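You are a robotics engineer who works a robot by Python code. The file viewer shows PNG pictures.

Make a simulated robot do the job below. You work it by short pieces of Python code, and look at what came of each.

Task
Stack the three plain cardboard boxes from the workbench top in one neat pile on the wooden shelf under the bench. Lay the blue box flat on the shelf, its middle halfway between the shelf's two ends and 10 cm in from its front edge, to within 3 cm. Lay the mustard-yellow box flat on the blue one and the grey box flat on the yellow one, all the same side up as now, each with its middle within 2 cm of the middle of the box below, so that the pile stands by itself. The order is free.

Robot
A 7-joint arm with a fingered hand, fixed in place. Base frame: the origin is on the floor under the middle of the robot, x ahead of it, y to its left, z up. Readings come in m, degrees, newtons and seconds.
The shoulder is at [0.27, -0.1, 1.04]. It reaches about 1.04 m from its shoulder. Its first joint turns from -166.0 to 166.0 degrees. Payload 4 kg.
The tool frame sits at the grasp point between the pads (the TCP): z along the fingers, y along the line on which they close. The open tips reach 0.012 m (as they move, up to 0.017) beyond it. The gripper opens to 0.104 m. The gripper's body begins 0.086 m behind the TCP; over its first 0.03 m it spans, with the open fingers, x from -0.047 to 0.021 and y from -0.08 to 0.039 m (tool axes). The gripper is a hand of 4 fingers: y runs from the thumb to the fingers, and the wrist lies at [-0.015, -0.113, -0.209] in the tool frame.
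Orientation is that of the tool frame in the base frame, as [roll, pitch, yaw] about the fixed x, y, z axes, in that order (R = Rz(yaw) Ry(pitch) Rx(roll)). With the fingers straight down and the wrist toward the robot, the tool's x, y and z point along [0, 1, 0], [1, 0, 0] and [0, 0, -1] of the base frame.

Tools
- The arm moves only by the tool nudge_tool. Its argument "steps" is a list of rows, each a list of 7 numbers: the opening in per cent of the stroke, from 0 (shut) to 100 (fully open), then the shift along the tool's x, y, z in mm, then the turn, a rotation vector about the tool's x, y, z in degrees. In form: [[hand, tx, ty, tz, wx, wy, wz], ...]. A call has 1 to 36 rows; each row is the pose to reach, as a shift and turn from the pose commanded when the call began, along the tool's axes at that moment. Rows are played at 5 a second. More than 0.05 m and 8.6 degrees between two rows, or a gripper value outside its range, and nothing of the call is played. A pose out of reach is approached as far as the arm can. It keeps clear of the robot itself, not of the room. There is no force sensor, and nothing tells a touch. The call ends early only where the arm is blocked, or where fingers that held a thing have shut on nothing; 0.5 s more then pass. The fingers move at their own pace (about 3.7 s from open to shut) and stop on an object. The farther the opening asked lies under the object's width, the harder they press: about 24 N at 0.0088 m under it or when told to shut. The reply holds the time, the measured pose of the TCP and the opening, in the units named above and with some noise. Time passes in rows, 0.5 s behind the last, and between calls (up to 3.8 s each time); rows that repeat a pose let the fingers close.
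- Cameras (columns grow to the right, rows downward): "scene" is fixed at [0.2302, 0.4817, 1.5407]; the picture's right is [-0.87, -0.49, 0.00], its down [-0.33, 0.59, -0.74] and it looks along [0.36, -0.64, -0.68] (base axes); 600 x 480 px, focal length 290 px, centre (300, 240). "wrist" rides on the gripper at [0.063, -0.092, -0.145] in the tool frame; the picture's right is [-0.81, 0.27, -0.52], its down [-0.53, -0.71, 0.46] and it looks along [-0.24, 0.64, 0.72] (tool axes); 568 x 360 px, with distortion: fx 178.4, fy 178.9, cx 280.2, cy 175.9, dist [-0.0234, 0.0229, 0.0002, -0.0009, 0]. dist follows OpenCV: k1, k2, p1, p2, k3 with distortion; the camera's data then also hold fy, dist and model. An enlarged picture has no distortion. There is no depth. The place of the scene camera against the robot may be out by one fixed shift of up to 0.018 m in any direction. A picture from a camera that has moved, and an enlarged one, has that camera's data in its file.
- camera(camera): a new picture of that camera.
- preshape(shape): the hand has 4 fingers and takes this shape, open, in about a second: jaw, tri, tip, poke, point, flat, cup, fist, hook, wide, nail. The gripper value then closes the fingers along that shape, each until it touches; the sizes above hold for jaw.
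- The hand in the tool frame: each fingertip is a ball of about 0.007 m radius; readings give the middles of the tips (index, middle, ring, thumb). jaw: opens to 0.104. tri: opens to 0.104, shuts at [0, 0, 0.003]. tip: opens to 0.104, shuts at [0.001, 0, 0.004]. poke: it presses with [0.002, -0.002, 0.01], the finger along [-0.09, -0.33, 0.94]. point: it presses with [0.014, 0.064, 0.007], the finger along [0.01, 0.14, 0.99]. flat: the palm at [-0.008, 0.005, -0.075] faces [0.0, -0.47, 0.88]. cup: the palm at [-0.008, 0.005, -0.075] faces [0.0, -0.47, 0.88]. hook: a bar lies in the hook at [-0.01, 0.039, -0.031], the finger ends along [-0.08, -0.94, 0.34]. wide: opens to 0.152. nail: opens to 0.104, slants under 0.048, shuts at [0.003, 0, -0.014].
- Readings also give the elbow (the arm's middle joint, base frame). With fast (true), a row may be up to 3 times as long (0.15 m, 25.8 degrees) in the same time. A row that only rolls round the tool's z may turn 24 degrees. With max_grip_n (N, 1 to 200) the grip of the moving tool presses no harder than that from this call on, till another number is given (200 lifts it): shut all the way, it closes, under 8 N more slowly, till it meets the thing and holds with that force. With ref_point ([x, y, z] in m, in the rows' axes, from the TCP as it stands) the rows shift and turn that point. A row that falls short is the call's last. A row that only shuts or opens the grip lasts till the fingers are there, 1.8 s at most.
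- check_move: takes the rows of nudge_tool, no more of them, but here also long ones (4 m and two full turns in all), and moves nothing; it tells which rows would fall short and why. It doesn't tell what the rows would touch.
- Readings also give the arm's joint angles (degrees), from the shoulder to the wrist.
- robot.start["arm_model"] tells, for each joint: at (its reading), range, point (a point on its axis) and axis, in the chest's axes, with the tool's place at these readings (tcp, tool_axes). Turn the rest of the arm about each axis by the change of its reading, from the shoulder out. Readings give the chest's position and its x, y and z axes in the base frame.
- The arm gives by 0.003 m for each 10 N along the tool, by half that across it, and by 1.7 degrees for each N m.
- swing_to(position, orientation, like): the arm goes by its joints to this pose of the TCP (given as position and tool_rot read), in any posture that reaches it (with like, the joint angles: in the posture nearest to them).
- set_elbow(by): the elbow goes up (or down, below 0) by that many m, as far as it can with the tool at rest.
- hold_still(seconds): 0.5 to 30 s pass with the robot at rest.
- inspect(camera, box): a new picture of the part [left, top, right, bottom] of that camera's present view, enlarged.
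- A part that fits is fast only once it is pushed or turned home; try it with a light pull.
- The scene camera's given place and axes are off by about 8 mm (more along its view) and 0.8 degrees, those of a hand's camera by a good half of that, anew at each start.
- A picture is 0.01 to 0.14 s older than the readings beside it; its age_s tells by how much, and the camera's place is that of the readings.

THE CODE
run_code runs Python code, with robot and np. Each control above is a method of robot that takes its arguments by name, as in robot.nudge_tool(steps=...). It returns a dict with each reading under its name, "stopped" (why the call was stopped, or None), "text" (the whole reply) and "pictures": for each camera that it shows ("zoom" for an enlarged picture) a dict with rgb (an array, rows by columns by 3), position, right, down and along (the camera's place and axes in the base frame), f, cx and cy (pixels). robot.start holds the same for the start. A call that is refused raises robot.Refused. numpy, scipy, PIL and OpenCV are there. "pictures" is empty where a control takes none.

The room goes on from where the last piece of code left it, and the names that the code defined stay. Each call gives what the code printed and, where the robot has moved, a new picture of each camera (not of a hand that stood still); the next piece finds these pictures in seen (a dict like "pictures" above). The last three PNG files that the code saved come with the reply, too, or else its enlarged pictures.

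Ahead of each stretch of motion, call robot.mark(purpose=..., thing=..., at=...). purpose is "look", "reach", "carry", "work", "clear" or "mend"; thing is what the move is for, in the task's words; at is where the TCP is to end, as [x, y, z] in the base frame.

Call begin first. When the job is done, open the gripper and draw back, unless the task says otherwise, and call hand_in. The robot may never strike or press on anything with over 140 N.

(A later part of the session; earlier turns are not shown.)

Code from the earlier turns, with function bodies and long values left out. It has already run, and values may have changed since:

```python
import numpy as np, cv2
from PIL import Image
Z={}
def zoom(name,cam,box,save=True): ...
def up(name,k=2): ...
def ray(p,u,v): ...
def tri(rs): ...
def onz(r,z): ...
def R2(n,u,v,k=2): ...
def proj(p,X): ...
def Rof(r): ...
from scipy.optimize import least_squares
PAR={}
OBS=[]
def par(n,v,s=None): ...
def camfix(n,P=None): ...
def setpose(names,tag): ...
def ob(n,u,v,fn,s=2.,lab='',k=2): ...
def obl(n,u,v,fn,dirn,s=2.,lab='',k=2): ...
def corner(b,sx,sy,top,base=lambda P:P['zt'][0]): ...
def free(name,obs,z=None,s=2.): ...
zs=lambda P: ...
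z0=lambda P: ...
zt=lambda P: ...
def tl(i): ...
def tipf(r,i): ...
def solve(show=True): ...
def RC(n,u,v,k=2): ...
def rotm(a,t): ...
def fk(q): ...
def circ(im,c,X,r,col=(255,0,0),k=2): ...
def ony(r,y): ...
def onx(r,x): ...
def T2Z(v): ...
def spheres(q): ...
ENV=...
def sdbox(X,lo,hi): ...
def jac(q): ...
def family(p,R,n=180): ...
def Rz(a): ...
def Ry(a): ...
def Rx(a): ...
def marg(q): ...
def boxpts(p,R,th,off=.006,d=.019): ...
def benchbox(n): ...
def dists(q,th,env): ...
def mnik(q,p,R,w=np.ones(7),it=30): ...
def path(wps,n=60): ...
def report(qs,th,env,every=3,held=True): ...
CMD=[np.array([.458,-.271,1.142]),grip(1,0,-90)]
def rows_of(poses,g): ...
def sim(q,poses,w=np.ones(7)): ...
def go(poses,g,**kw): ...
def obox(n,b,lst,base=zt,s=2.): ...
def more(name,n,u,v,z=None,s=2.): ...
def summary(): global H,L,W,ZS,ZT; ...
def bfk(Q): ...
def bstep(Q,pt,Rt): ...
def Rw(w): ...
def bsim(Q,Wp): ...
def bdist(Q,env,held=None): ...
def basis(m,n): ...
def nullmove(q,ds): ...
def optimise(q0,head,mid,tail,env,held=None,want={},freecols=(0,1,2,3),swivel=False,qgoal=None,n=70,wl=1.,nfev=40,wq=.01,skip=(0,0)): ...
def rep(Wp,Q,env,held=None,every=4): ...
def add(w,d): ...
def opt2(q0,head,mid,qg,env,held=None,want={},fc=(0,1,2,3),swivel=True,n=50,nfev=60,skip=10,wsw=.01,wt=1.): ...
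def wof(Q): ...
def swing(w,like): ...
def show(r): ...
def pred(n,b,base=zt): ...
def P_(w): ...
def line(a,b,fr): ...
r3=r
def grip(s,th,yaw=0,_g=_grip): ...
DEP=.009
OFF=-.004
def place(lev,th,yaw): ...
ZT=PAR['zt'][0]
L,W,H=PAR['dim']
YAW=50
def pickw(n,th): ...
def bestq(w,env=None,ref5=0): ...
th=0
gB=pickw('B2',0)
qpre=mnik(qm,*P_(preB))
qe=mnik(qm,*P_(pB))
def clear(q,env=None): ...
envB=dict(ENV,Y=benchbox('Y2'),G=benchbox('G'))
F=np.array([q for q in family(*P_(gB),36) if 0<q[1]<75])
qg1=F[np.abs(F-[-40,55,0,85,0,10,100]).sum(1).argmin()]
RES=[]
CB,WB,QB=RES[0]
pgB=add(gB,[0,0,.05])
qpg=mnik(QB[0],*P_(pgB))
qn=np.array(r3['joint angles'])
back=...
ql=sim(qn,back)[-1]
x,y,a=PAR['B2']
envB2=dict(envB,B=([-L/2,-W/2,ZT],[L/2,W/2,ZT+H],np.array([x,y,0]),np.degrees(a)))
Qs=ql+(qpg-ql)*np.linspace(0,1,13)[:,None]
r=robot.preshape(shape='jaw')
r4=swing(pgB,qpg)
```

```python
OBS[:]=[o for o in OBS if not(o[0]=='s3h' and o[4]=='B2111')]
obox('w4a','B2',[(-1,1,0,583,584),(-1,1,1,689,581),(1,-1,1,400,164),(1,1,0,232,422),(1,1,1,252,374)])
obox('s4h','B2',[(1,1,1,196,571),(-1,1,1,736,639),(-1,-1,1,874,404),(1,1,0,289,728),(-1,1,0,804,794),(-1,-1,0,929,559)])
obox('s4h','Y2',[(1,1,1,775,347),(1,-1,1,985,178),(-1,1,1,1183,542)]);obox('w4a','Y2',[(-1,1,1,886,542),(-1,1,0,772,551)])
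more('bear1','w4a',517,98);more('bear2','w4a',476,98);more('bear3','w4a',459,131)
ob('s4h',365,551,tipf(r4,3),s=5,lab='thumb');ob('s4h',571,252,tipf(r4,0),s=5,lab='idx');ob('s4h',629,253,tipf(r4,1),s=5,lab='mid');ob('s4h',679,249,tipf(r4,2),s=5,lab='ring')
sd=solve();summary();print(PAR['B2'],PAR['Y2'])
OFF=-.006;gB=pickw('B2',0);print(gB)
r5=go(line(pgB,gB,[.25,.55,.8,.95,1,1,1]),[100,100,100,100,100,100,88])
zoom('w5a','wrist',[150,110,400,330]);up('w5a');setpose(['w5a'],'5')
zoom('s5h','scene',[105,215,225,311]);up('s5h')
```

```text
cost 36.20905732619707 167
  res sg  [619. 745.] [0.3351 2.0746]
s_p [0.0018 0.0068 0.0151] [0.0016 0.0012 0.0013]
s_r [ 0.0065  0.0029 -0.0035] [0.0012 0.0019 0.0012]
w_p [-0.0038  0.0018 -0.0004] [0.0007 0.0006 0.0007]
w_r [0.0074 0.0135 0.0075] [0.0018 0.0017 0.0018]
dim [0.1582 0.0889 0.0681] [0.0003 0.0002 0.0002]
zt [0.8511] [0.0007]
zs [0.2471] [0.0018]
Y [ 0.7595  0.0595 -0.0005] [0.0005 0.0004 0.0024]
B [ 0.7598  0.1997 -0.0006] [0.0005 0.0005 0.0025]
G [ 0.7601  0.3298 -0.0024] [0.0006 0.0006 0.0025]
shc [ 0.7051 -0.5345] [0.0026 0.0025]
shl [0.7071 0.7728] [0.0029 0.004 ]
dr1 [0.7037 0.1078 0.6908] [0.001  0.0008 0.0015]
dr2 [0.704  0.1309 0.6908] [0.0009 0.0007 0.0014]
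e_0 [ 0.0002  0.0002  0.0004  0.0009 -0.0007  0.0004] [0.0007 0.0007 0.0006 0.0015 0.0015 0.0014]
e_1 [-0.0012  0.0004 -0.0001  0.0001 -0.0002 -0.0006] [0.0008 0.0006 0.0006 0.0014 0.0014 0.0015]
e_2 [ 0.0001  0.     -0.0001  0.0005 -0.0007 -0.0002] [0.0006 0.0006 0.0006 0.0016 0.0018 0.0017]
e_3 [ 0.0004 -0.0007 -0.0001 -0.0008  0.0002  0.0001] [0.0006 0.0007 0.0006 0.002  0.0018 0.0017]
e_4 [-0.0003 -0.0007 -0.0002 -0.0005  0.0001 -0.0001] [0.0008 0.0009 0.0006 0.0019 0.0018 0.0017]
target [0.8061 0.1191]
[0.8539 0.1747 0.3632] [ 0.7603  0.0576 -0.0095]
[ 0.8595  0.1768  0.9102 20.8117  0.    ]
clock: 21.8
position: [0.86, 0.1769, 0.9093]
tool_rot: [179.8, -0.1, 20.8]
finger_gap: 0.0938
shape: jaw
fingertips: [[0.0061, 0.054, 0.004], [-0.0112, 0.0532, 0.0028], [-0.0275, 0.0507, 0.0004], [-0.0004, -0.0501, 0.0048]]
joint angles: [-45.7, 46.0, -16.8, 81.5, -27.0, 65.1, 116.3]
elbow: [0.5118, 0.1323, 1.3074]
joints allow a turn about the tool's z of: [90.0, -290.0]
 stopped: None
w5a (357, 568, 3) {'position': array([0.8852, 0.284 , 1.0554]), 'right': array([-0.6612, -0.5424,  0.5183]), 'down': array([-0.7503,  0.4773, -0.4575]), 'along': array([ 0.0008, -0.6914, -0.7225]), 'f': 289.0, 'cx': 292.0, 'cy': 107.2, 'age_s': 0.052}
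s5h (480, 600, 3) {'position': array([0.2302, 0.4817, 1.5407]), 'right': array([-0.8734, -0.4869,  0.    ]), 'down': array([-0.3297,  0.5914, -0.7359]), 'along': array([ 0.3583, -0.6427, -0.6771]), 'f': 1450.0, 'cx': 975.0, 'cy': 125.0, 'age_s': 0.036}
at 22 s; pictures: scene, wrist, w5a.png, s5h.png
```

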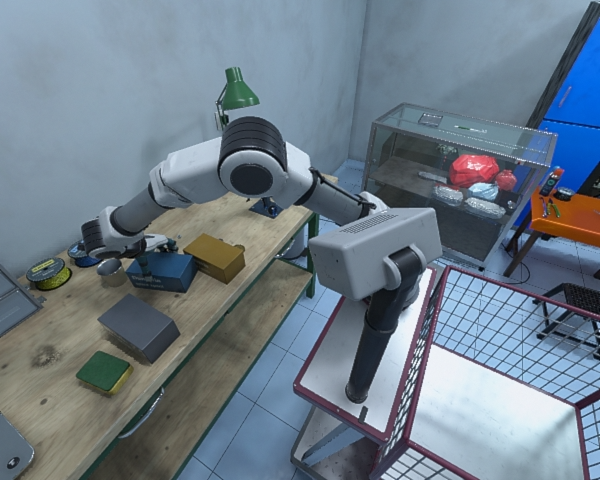

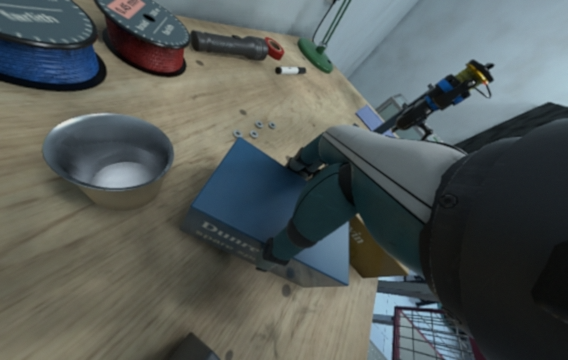

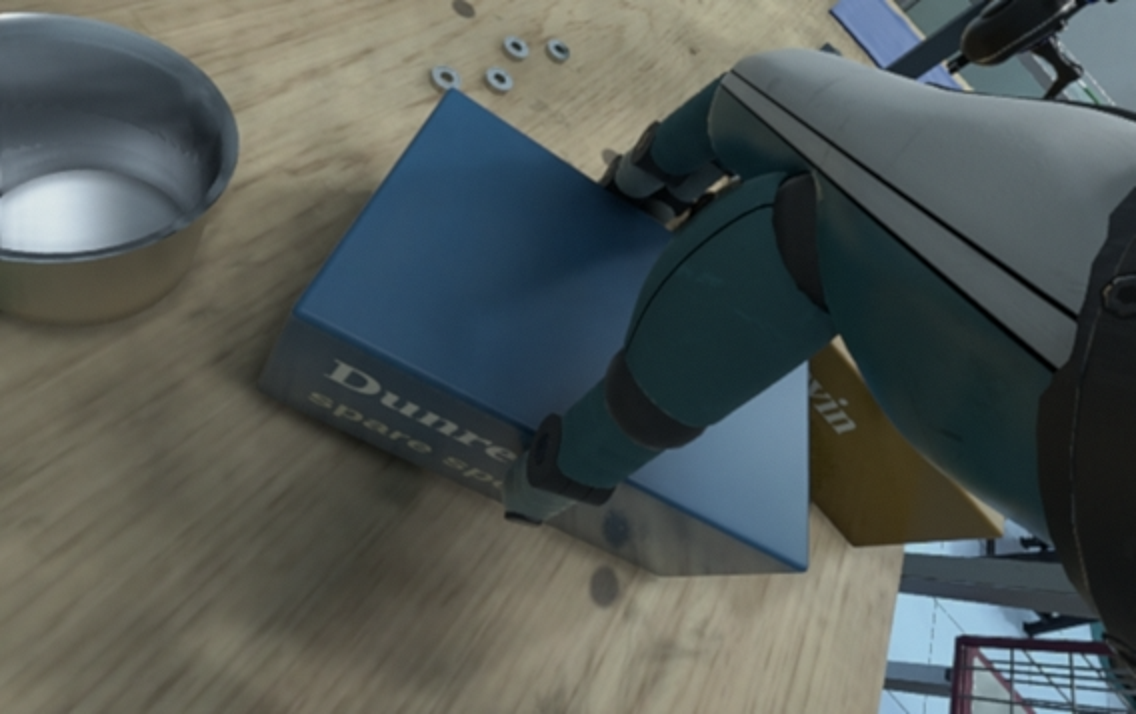

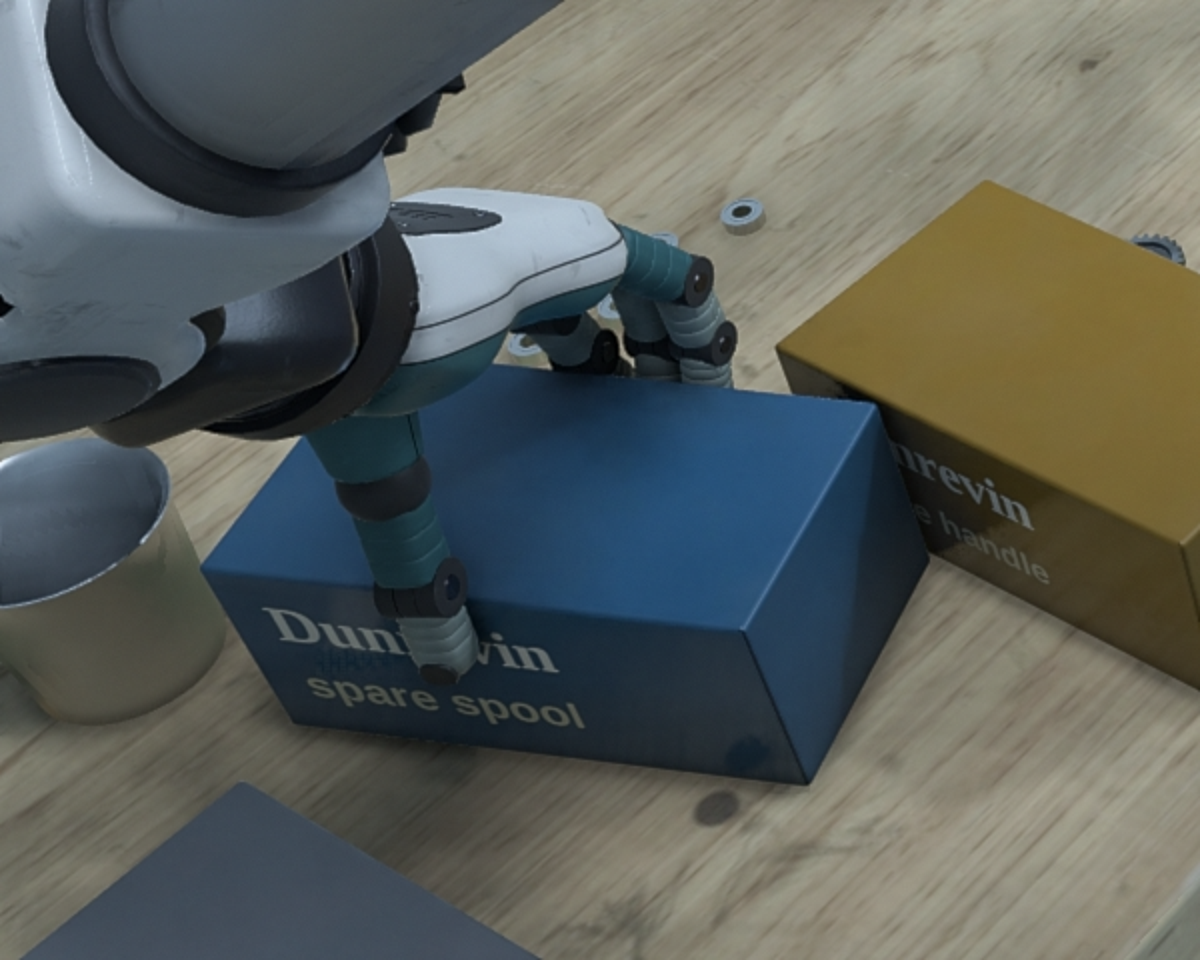

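```python
r6=go([tuple(CMD)],[83])
zoom('w6a','wrist',[150,110,400,330]);up('w6a');setpose(['w6a'],'6')
zoom('s6h','scene',[105,215,225,311]);up('s6h')
```

```text
clock: 22.5
position: [0.8601, 0.1768, 0.9093]
tool_rot: [179.7, -0.1, 20.9]
finger_gap: 0.091
shape: jaw
fingertips: [[0.0058, 0.0525, 0.0044], [-0.0111, 0.0508, 0.004], [-0.0275, 0.0507, 0.0004], [-0.0003, -0.0473, 0.0036]]
joint angles: [-45.8, 46.0, -16.8, 81.5, -27.1, 65.0, 116.3]
elbow: [0.5118, 0.1323, 1.3074]
joints allow a turn about the tool's z of: [90.0, -290.0]
 stopped: None
w6a (357, 568, 3) {'position': array([0.8851, 0.284 , 1.0552]), 'right': array([-0.6606, -0.5428,  0.5187]), 'down': array([-0.7508,  0.4756, -0.4584]), 'along': array([ 0.0021, -0.6923, -0.7216]), 'f': 289.0, 'cx': 292.0, 'cy': 107.2, 'age_s': 0.053}
s6h (480, 600, 3) {'position': array([0.2302, 0.4817, 1.5407]), 'right': array([-0.8734, -0.4869,  0.    ]), 'down': array([-0.3297,  0.5914, -0.7359]), 'along': array([ 0.3583, -0.6427, -0.6771]), 'f': 1450.0, 'cx': 975.0, 'cy': 125.0, 'age_s': 0.037}
at 23 s; pictures: scene, wrist, w6a.png, s6h.png
```

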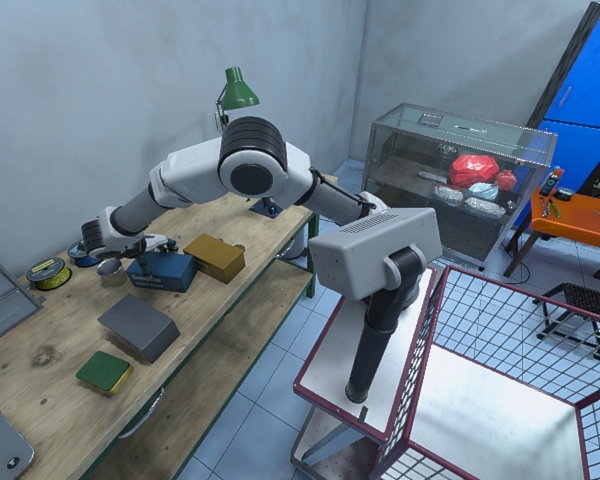

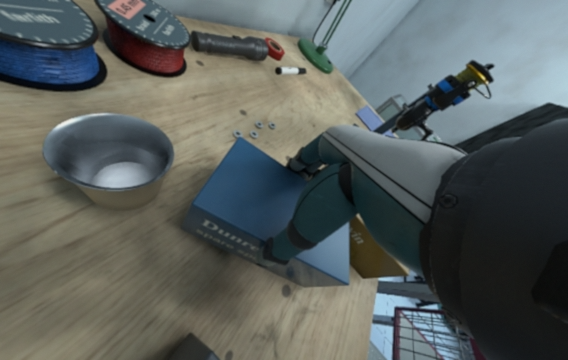

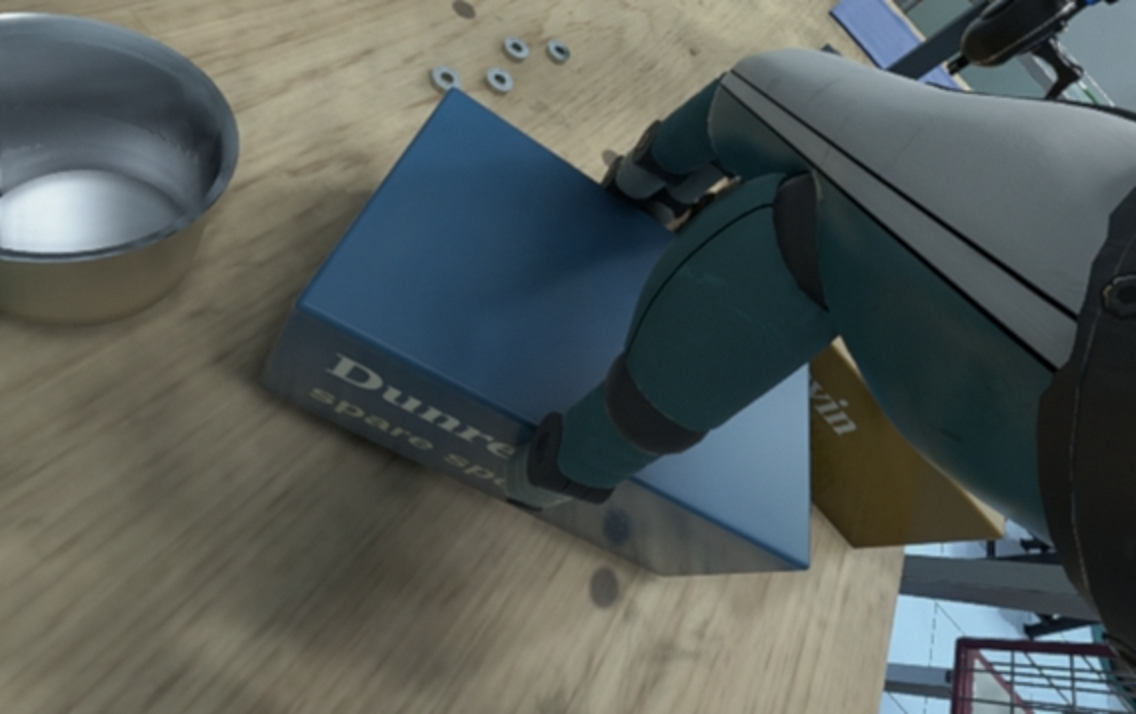

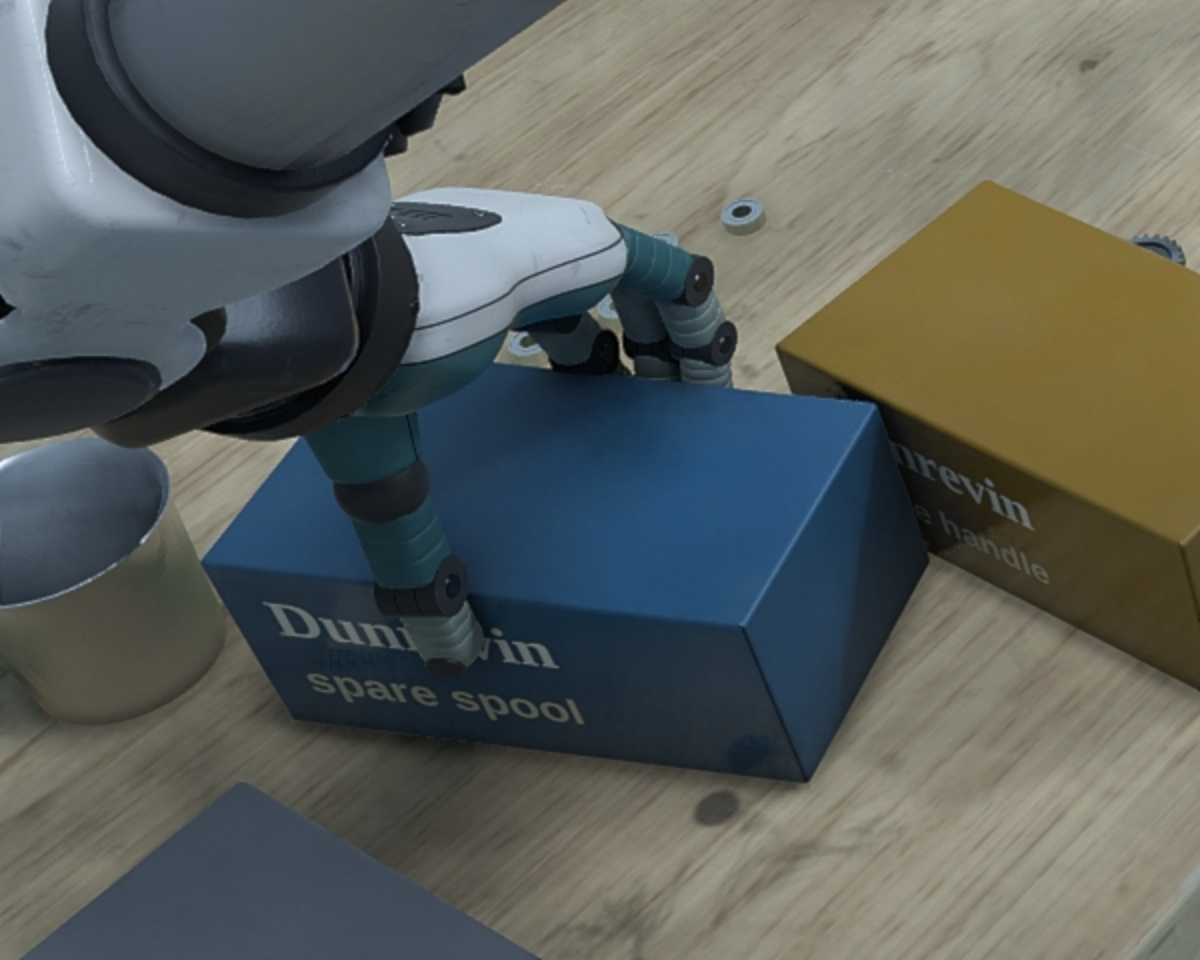

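```python
pB=place(0,0,YAW)
robot.mark(purpose='carry',thing='blue box',at=[float(x) for x in pB[:3]])
upB=add(gB,[-.001,.003,.03])
r7=go(line(gB,upB,[.12,.35,.7,1]),83)
zoom('w7a','wrist',[150,110,400,330]);up('w7a');setpose(['w7a'],'7')
zoom('s7h','scene',[105,215,225,311]);up('s7h')
```

```text
clock: 24.6
position: [0.8609, 0.1808, 0.9411]
tool_rot: [179.9, -0.1, 20.8]
finger_gap: 0.0913
shape: jaw
fingertips: [[0.0056, 0.0529, 0.0052], [-0.0111, 0.0508, 0.004], [-0.0267, 0.0505, 0.0004], [0.0005, -0.0491, 0.0033]]
joint angles: [-45.8, 44.1, -16.9, 79.9, -26.6, 68.0, 114.5]
elbow: [0.5055, 0.1214, 1.3166]
joints allow a turn about the tool's z of: [90.0, -280.0]
 stopped: None
w7a (357, 568, 3) {'position': array([0.8863, 0.2881, 1.0845]), 'right': array([-0.6613, -0.542 ,  0.5186]), 'down': array([-0.7501,  0.4795, -0.4555]), 'along': array([-0.0017, -0.6902, -0.7236]), 'f': 289.0, 'cx': 292.0, 'cy': 107.2, 'age_s': 0.04}
s7h (480, 600, 3) {'position': array([0.2302, 0.4817, 1.5407]), 'right': array([-0.8734, -0.4869,  0.    ]), 'down': array([-0.3297,  0.5914, -0.7359]), 'along': array([ 0.3583, -0.6427, -0.6771]), 'f': 1450.0, 'cx': 975.0, 'cy': 125.0, 'age_s': 0.024}
at 25 s; pictures: scene, wrist, w7a.png, s7h.png
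```

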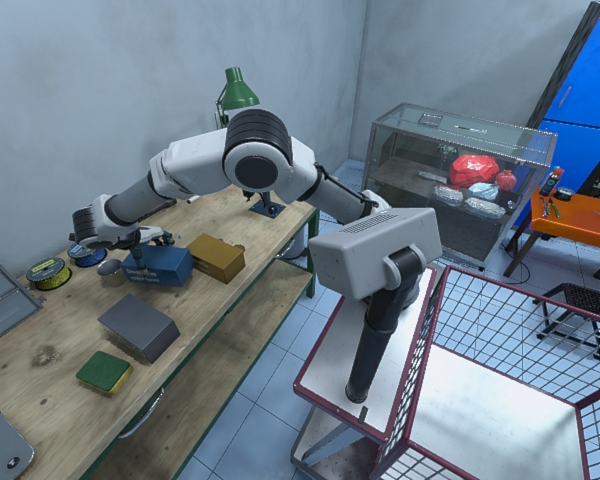

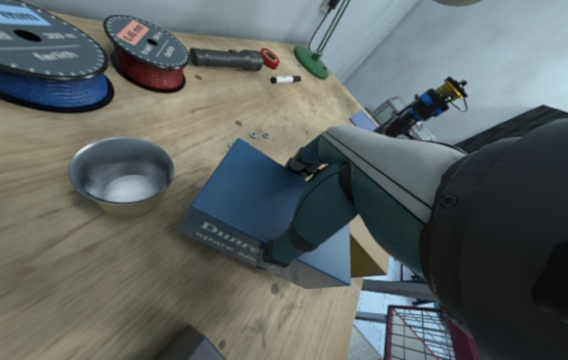

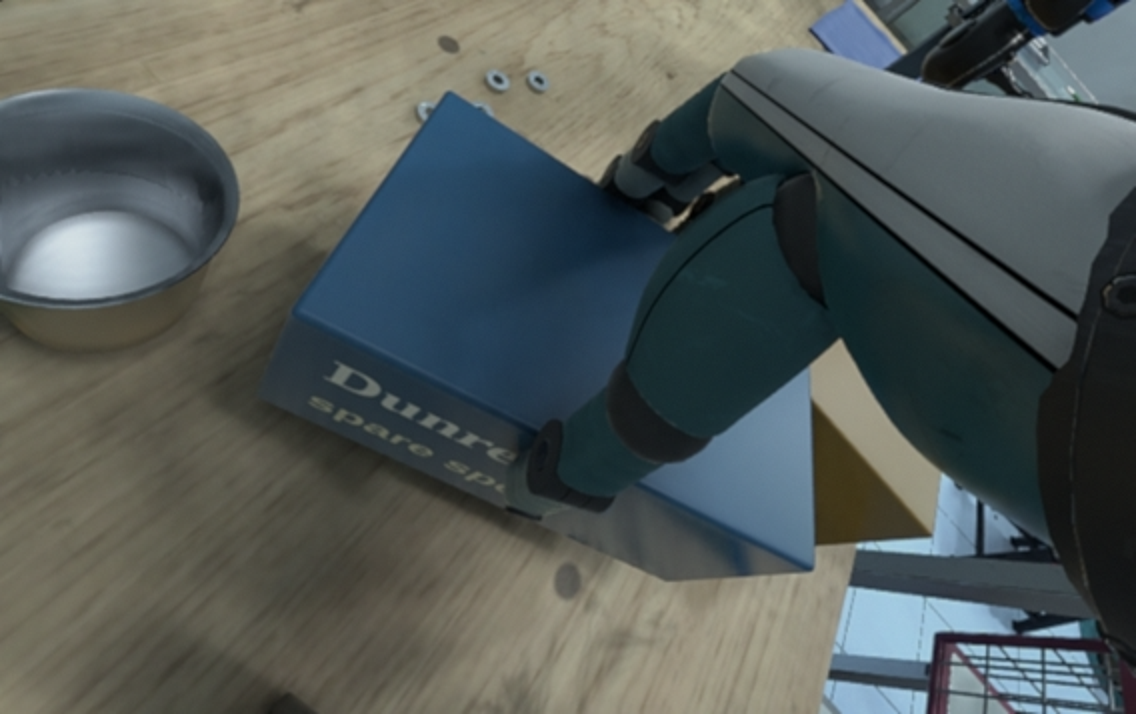

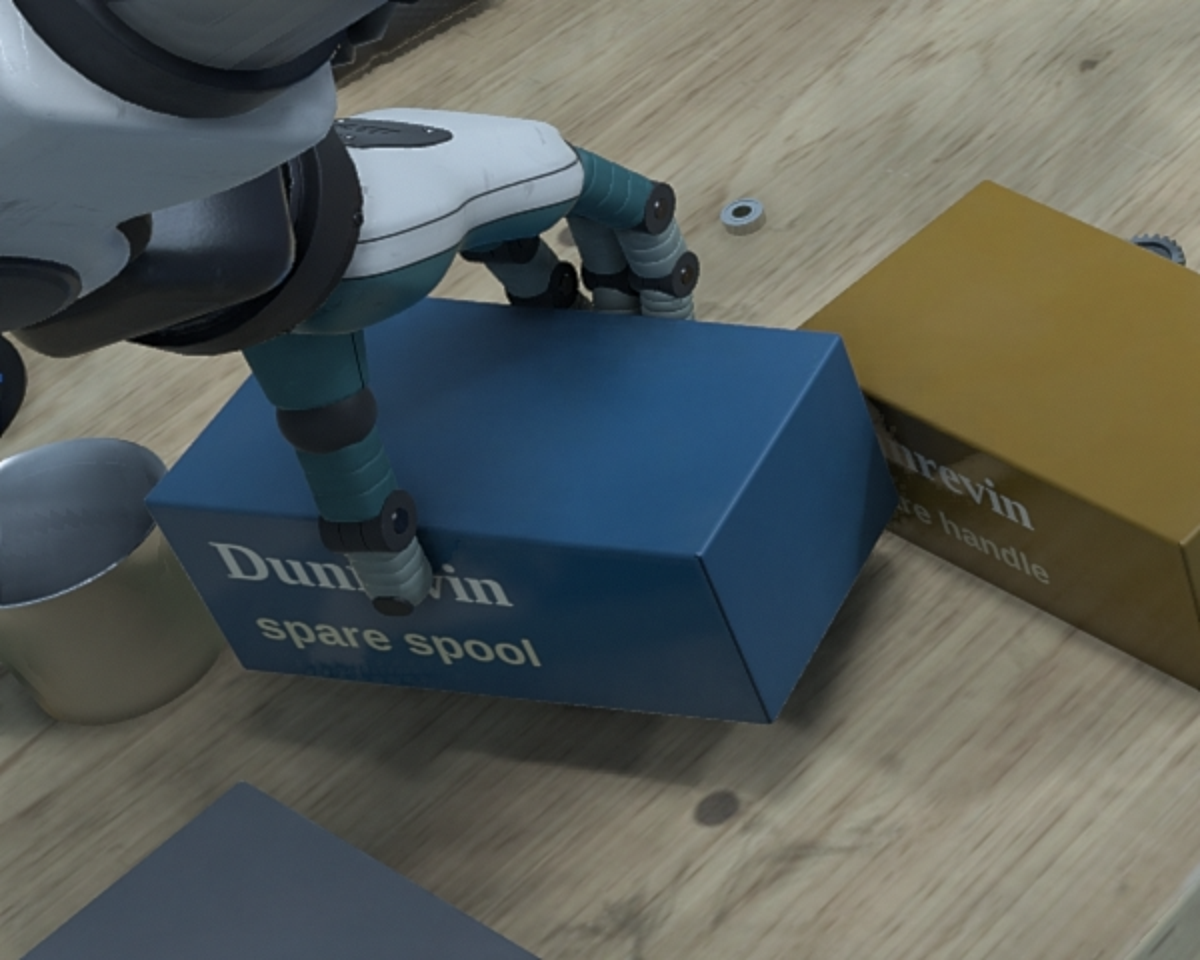

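```python
def fitbox(obs,c0,yaw0,flat=None):
    def f(x):
        Rb=Rz(x[3])@Ry(x[4])@Rx(x[5]);r=[]
        for n,lst in obs:
            c=camfix(n)
            for sx,sy,t,u,v in lst: r+=list(proj(c,x[:3]+Rb@[sx*L/2,sy*W/2,(t-.5)*H])*2-[u,v])
        if flat: r+=[x[4]*100,x[5]*100]
        return r
    so=least_squares(f,np.r_[c0,yaw0,0,0]);print('box',so.x.round(4),'rms',np.sqrt(np.mean(so.fun**2)).round(2));return so.x
x=fitbox([('w7a',[(1,-1,1,448,90),(1,1,1,291,314),(1,1,0,260,399),(-1,1,1,814,572),(-1,1,0,668,581)])],[.855,.178,.915],20)
x=fitbox([('s7h',[(1,1,1,144,500),(-1,1,1,699,557),(-1,-1,1,839,334),(1,1,0,244,669),(-1,1,0,773,724),(-1,-1,0,901,502)])],[.855,.178,.915],20)
r8=robot.hold_still(seconds=3);show(r8)
zoom('w8a','wrist',[150,110,400,330],False);zoom('s8h','scene',[105,215,225,311],False)
def diff(a,b,n): Image.fromarray(np.clip(np.abs(Z[a]['rgb'].astype(int)-Z[b]['rgb'])*4,0,255).astype(np.uint8)).resize((Z[a]['rgb'].shape[1]*2,Z[a]['rgb'].shape[0]*2)).save(n)
diff('w7a','w8a','d1.png');diff('s7h','s8h','d2.png');up('w8a')
```

```text
box [ 0.8548  0.1764  0.913  21.2252  1.8784  1.1319] rms 0.95
box [ 0.856   0.1757  0.9131 21.3536  0.9024  1.6621] rms 1.8
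clock: 27.6
position: [0.8607, 0.1811, 0.9411]
tool_rot: [179.9, -0.1, 20.8]
finger_gap: 0.0892
shape: jaw
fingertips: [[0.0061, 0.0521, 0.0036], [-0.0111, 0.0508, 0.004], [-0.0267, 0.0505, 0.0004], [0.0, -0.0501, 0.0032]]
joint angles: [-45.8, 44.1, -16.9, 79.9, -26.6, 68.0, 114.5]
elbow: [0.5055, 0.1214, 1.3166]
 stopped: None
w8a (357, 568, 3) {'position': array([0.8861, 0.2884, 1.0846]), 'right': array([-0.6613, -0.5421,  0.5184]), 'down': array([-0.7501,  0.4794, -0.4555]), 'along': array([-0.0015, -0.6901, -0.7237]), 'f': 289.0, 'cx': 292.0, 'cy': 107.2, 'age_s': 0.045}
s8h (480, 600, 3) {'position': array([0.2302, 0.4817, 1.5407]), 'right': array([-0.8734, -0.4869,  0.    ]), 'down': array([-0.3297,  0.5914, -0.7359]), 'along': array([ 0.3583, -0.6427, -0.6771]), 'f': 1450.0, 'cx': 975.0, 'cy': 125.0, 'age_s': 0.029}
at 28 s; pictures: scene, wrist, d1.png, d2.png, w8a.png
```

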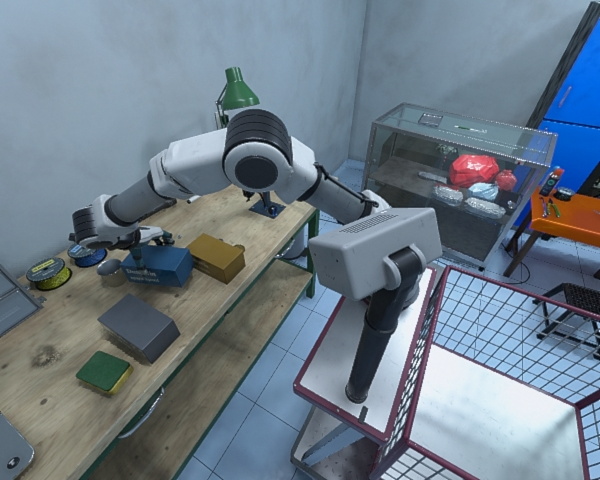

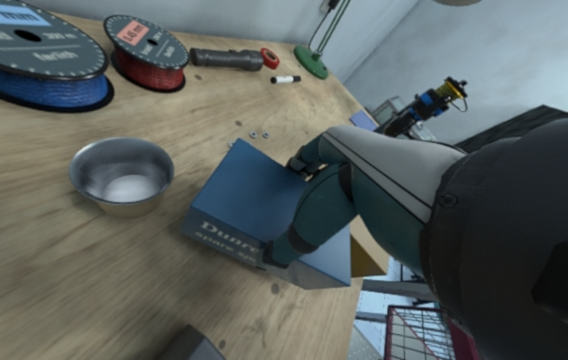

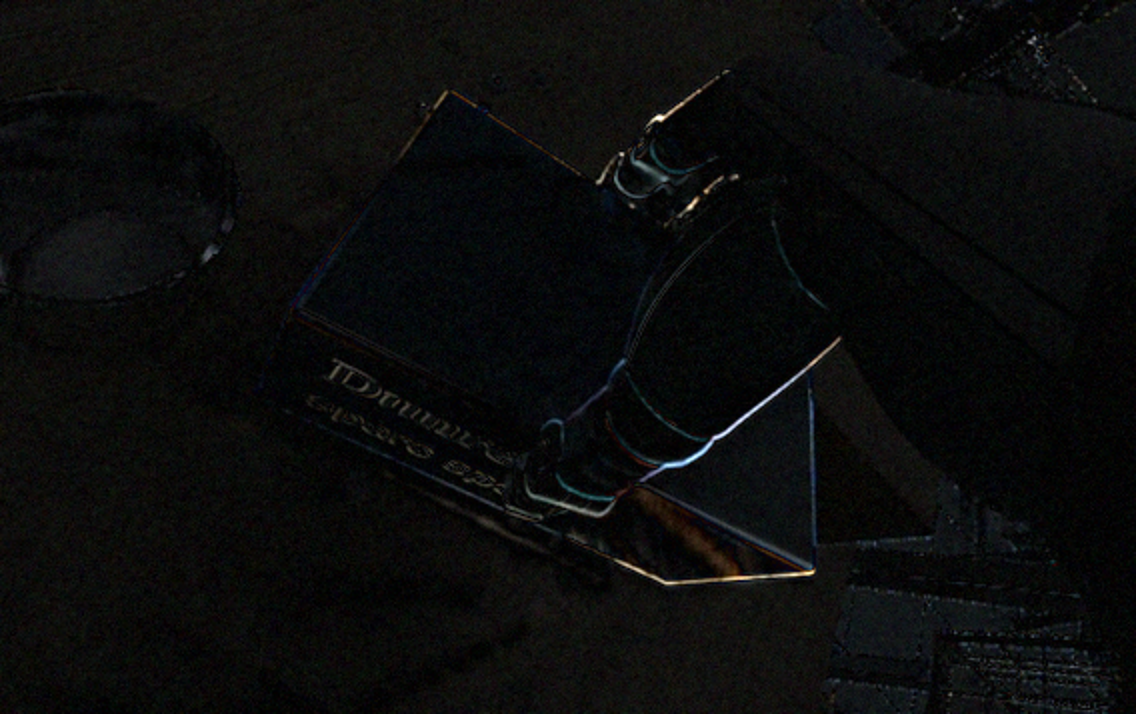

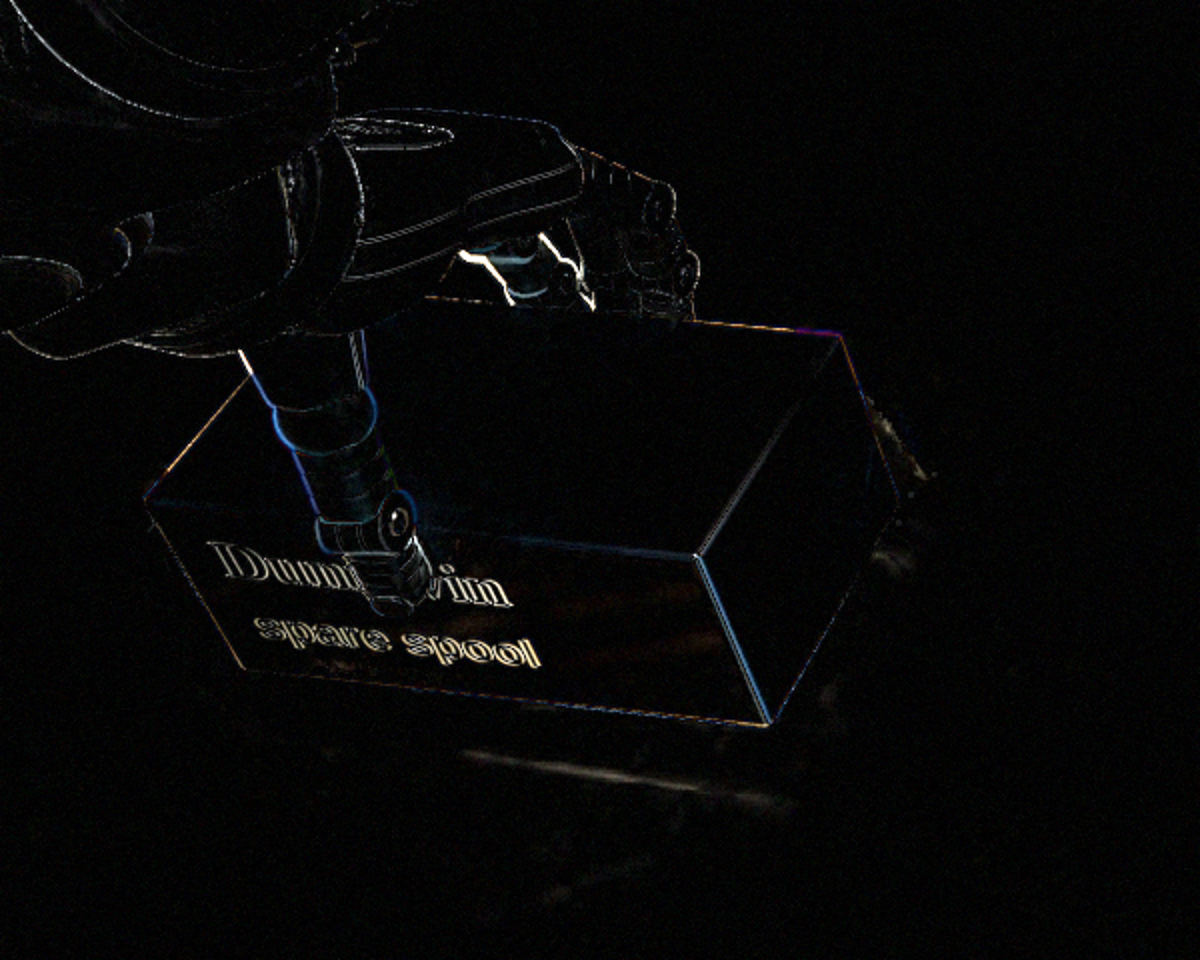

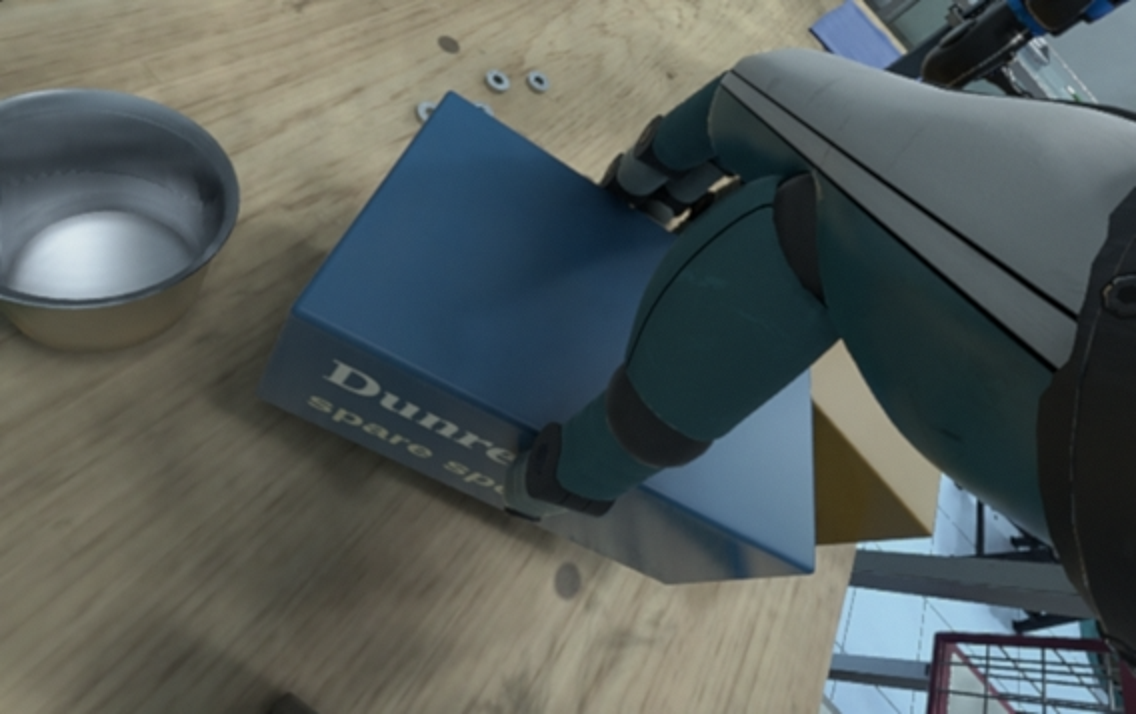

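```python
r9=robot.hold_still(seconds=3);show(r9)
zoom('w9a','wrist',[150,110,400,330],False);zoom('s9h','scene',[105,215,225,311],False)
def shift(a,b,box):
    l,t,r_,bt=[int(v/2) for v in box];g=lambda n:cv2.cvtColor(Z[n]['rgb'],cv2.COLOR_RGB2GRAY)[t:bt,l:r_].astype(np.float32)
    M=np.eye(2,3,dtype=np.float32);cv2.findTransformECC(g(a),g(b),M,cv2.MOTION_TRANSLATION,(3,100,1e-6));return (M[:,2]*2).round(2)
for a,b in (('7','8'),('8','9')):
    print(shift(f'w{a}a',f'w{b}a',[300,350,480,480]),shift(f'w{a}a',f'w{b}a',[770,550,815,590]),shift(f's{a}h',f's{b}h',[250,615,550,670]))
diff('w8a','w9a','d1.png')
preB=add(pB,[0,0,.028]);qm=bestq(add(pB,[0,0,.014]));qpre=mnik(qm,*P_(preB));print(qpre,clear(qpre),clear(mnik(qm,*P_(pB))))
qn=mnik(r9['joint angles'],*P_(upB))
C,Wp,Q=opt2(qn,[upB,add(upB,[0,.002,.03]),add(upB,[-.003,.004,.07])],[[.76,.16,1.03,12,0],[.58,.08,1.06,-10,0],[.51,.05,.92,-22,0],[.51,.04,.78,-22,0],[.52,.02,.56,0,0]],qpre,envB,(0,OFF,DEP-.003),dict(Y=.03,G=.03,head=.06),swivel=False,skip=6)
rep(wof(Q),Q,envB,(0,OFF,DEP-.003),3);CB,WB,QB=C,Wp,Q
```

```text
clock: 30.6
position: [0.8607, 0.1811, 0.9411]
tool_rot: [179.9, -0.1, 20.8]
finger_gap: 0.0892
shape: jaw
fingertips: [[0.0061, 0.0521, 0.0036], [-0.0111, 0.0508, 0.004], [-0.0267, 0.0505, 0.0004], [0.0, -0.0501, 0.0032]]
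joint angles: [-45.8, 44.1, -16.9, 79.9, -26.6, 68.0, 114.5]
elbow: [0.5055, 0.1214, 1.3166]
 stopped: None
w9a (357, 568, 3) {'position': array([0.8861, 0.2884, 1.0846]), 'right': array([-0.6613, -0.5421,  0.5184]), 'down': array([-0.7501,  0.4794, -0.4555]), 'along': array([-0.0015, -0.6901, -0.7237]), 'f': 289.0, 'cx': 292.0, 'cy': 107.2, 'age_s': 0.051}
s9h (480, 600, 3) {'position': array([0.2302, 0.4817, 1.5407]), 'right': array([-0.8734, -0.4869,  0.    ]), 'down': array([-0.3297,  0.5914, -0.7359]), 'along': array([ 0.3583, -0.6427, -0.6771]), 'f': 1450.0, 'cx': 975.0, 'cy': 125.0, 'age_s': 0.035}
[-0.81 -0.28] [-0.5   2.31] [-2.71  0.73]
[ 0.01 -0.  ] [-0.04  0.04] [0.02 0.03]
[-56.3157 110.7274 -35.2373  64.026  -10.9296  13.4444 117.6804] {'top': 0.029, 'drawer': 0.032, 'plat': 0.041} {'top': 0.039, 'drawer': 0.046, 'plat': 0.03}
cost 0.4471 length 1.378
max tilt 2.409082534000245
0 [0.858 0.18  0.94 ] [21.  0.  0.] [-46.  44. -17.  80. -27.  68. 114.] [0.5  0.12 1.32] arm 0.089 Y | hand 0.006 Y
3 [0.857 0.181 0.966] [21.  0.  0.] [-46.  43. -17.  79. -26.  70. 113.] [0.5  0.12 1.33] arm 0.095 head | hand 0.008 Y
6 [0.845 0.182 0.989] [20.  0.  0.] [-47.  40. -17.  79. -26.  73. 113.] [0.49 0.11 1.34] arm 0.092 head | hand 0.012 Y
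9 [0.815 0.182 1.016] [18. -0. -0.] [-49.  36. -17.  83. -26.  75. 116.] [0.46 0.1  1.36] arm 0.084 head | hand 0.036 Y
12 [0.76  0.181 1.047] [14. -0. -0.] [-53.  30. -18.  88. -25.  80. 121.] [0.43 0.09 1.39] arm 0.067 head | hand 0.067 Y
15 [0.688 0.176 1.077] [ 9. -0. -0.] [-59.  22. -18.  95. -24.  85. 129.] [0.38 0.06 1.42] arm 0.061 head | hand 0.099 Y
18 [0.617 0.165 1.092] [ 3. -0. -0.] [-63.  15. -17. 103. -22.  89. 138.] [0.35 0.03 1.44] arm 0.075 head | hand 0.112 Y
21 [0.565 0.145 1.08 ] [-3. -0. -0.] [-66.  11. -17. 111. -19.  89. 147.] [0.33 0.   1.45] arm 0.093 head | hand 0.108 Y
24 [0.537 0.116 1.041] [-8.  0.  0.] [-66.   9. -17. 119. -17.  84. 153.] [ 0.32 -0.01  1.45] arm 0.100 head | hand 0.093 Y
27 [0.525 0.086 0.987] [-12.   0.   0.] [-65.  11. -18. 127. -16.  75. 157.] [0.33 0.   1.45] arm 0.092 head | hand 0.076 Y
30 [0.52  0.06  0.929] [-16.   0.  -0.] [-63.  16. -19. 133. -14.  65. 159.] [0.35 0.03 1.44] arm 0.073 head | hand 0.044 top
33 [0.515 0.041 0.875] [-20.  -0.  -0.] [-61.  23. -20. 137. -12.  55. 160.] [0.38 0.07 1.42] arm 0.055 head | hand 0.045 top
36 [0.509 0.027 0.819] [-22.  -0.   0.] [-59.  31. -19. 139. -11.  45. 161.] [0.41 0.11 1.38] arm 0.052 head | hand 0.042 plat
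39 [0.498 0.013 0.754] [-21.  -0.   0.] [-57.  41. -17. 141. -10.  33. 161.] [0.45 0.15 1.33] arm 0.053 top | hand 0.059 plat
42 [ 0.483 -0.003  0.677] [-17.   0.  -0.] [-58.  55. -16. 140. -11.  19. 163.] [0.48 0.21 1.25] arm 0.045 top | hand 0.049 col
45 [ 0.476 -0.018  0.593] [-9.  0. -0.] [-62.  71. -16. 136. -12.   7. 164.] [0.48 0.26 1.14] arm 0.058 plat | hand 0.045 col
48 [ 0.492 -0.025  0.512] [ 1.  0. -0.] [-67.  85. -19. 128. -14.  -0. 162.] [0.45 0.29 1.04] arm 0.056 mast | hand 0.066 col
51 [ 0.549 -0.005  0.458] [11.  0.  1.] [-67.  91. -22. 117. -14.   1. 156.] [0.45 0.28 0.99] arm 0.056 mast | hand 0.117 col
54 [0.614 0.022 0.42 ] [18.  1.  2.] [-65.  95. -25. 106. -14.   3. 148.] [0.46 0.27 0.96] arm 0.066 mast | hand 0.110 shelf
57 [0.676 0.049 0.39 ] [26.  1.  2.] [-62. 100. -28.  95. -13.   6. 139.] [0.48 0.26 0.93] arm 0.055 top | hand 0.079 shelf
60 [0.732 0.076 0.365] [35.  1.  1.] [-60. 104. -30.  83. -12.   9. 131.] [0.49 0.24 0.91] arm 0.039 top | hand 0.053 shelf
63 [0.78  0.103 0.345] [44.  1.  1.] [-58. 108. -33.  72. -11.  12. 123.] [0.5  0.22 0.88] arm 0.029 top | hand 0.034 shelf
65 [0.806 0.123 0.334] [50. -0. -0.] [-56. 111. -35.  64. -11.  13. 118.] [0.5  0.21 0.86] arm 0.029 top | hand 0.024 shelf
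min arm {'top': 0.029, 'drawer': 0.032, 'plat': 0.041, 'mast': 0.049, 'head': 0.051, 'Y': 0.059} hand {'top': 0.027, 'shelf': 0.024, 'plat': 0.039, 'col': 0.044, 'cup': 0.012, 'Y': 0.006, 'G': 0.045}
at 31 s; pictures: scene, wrist, d1.png
```

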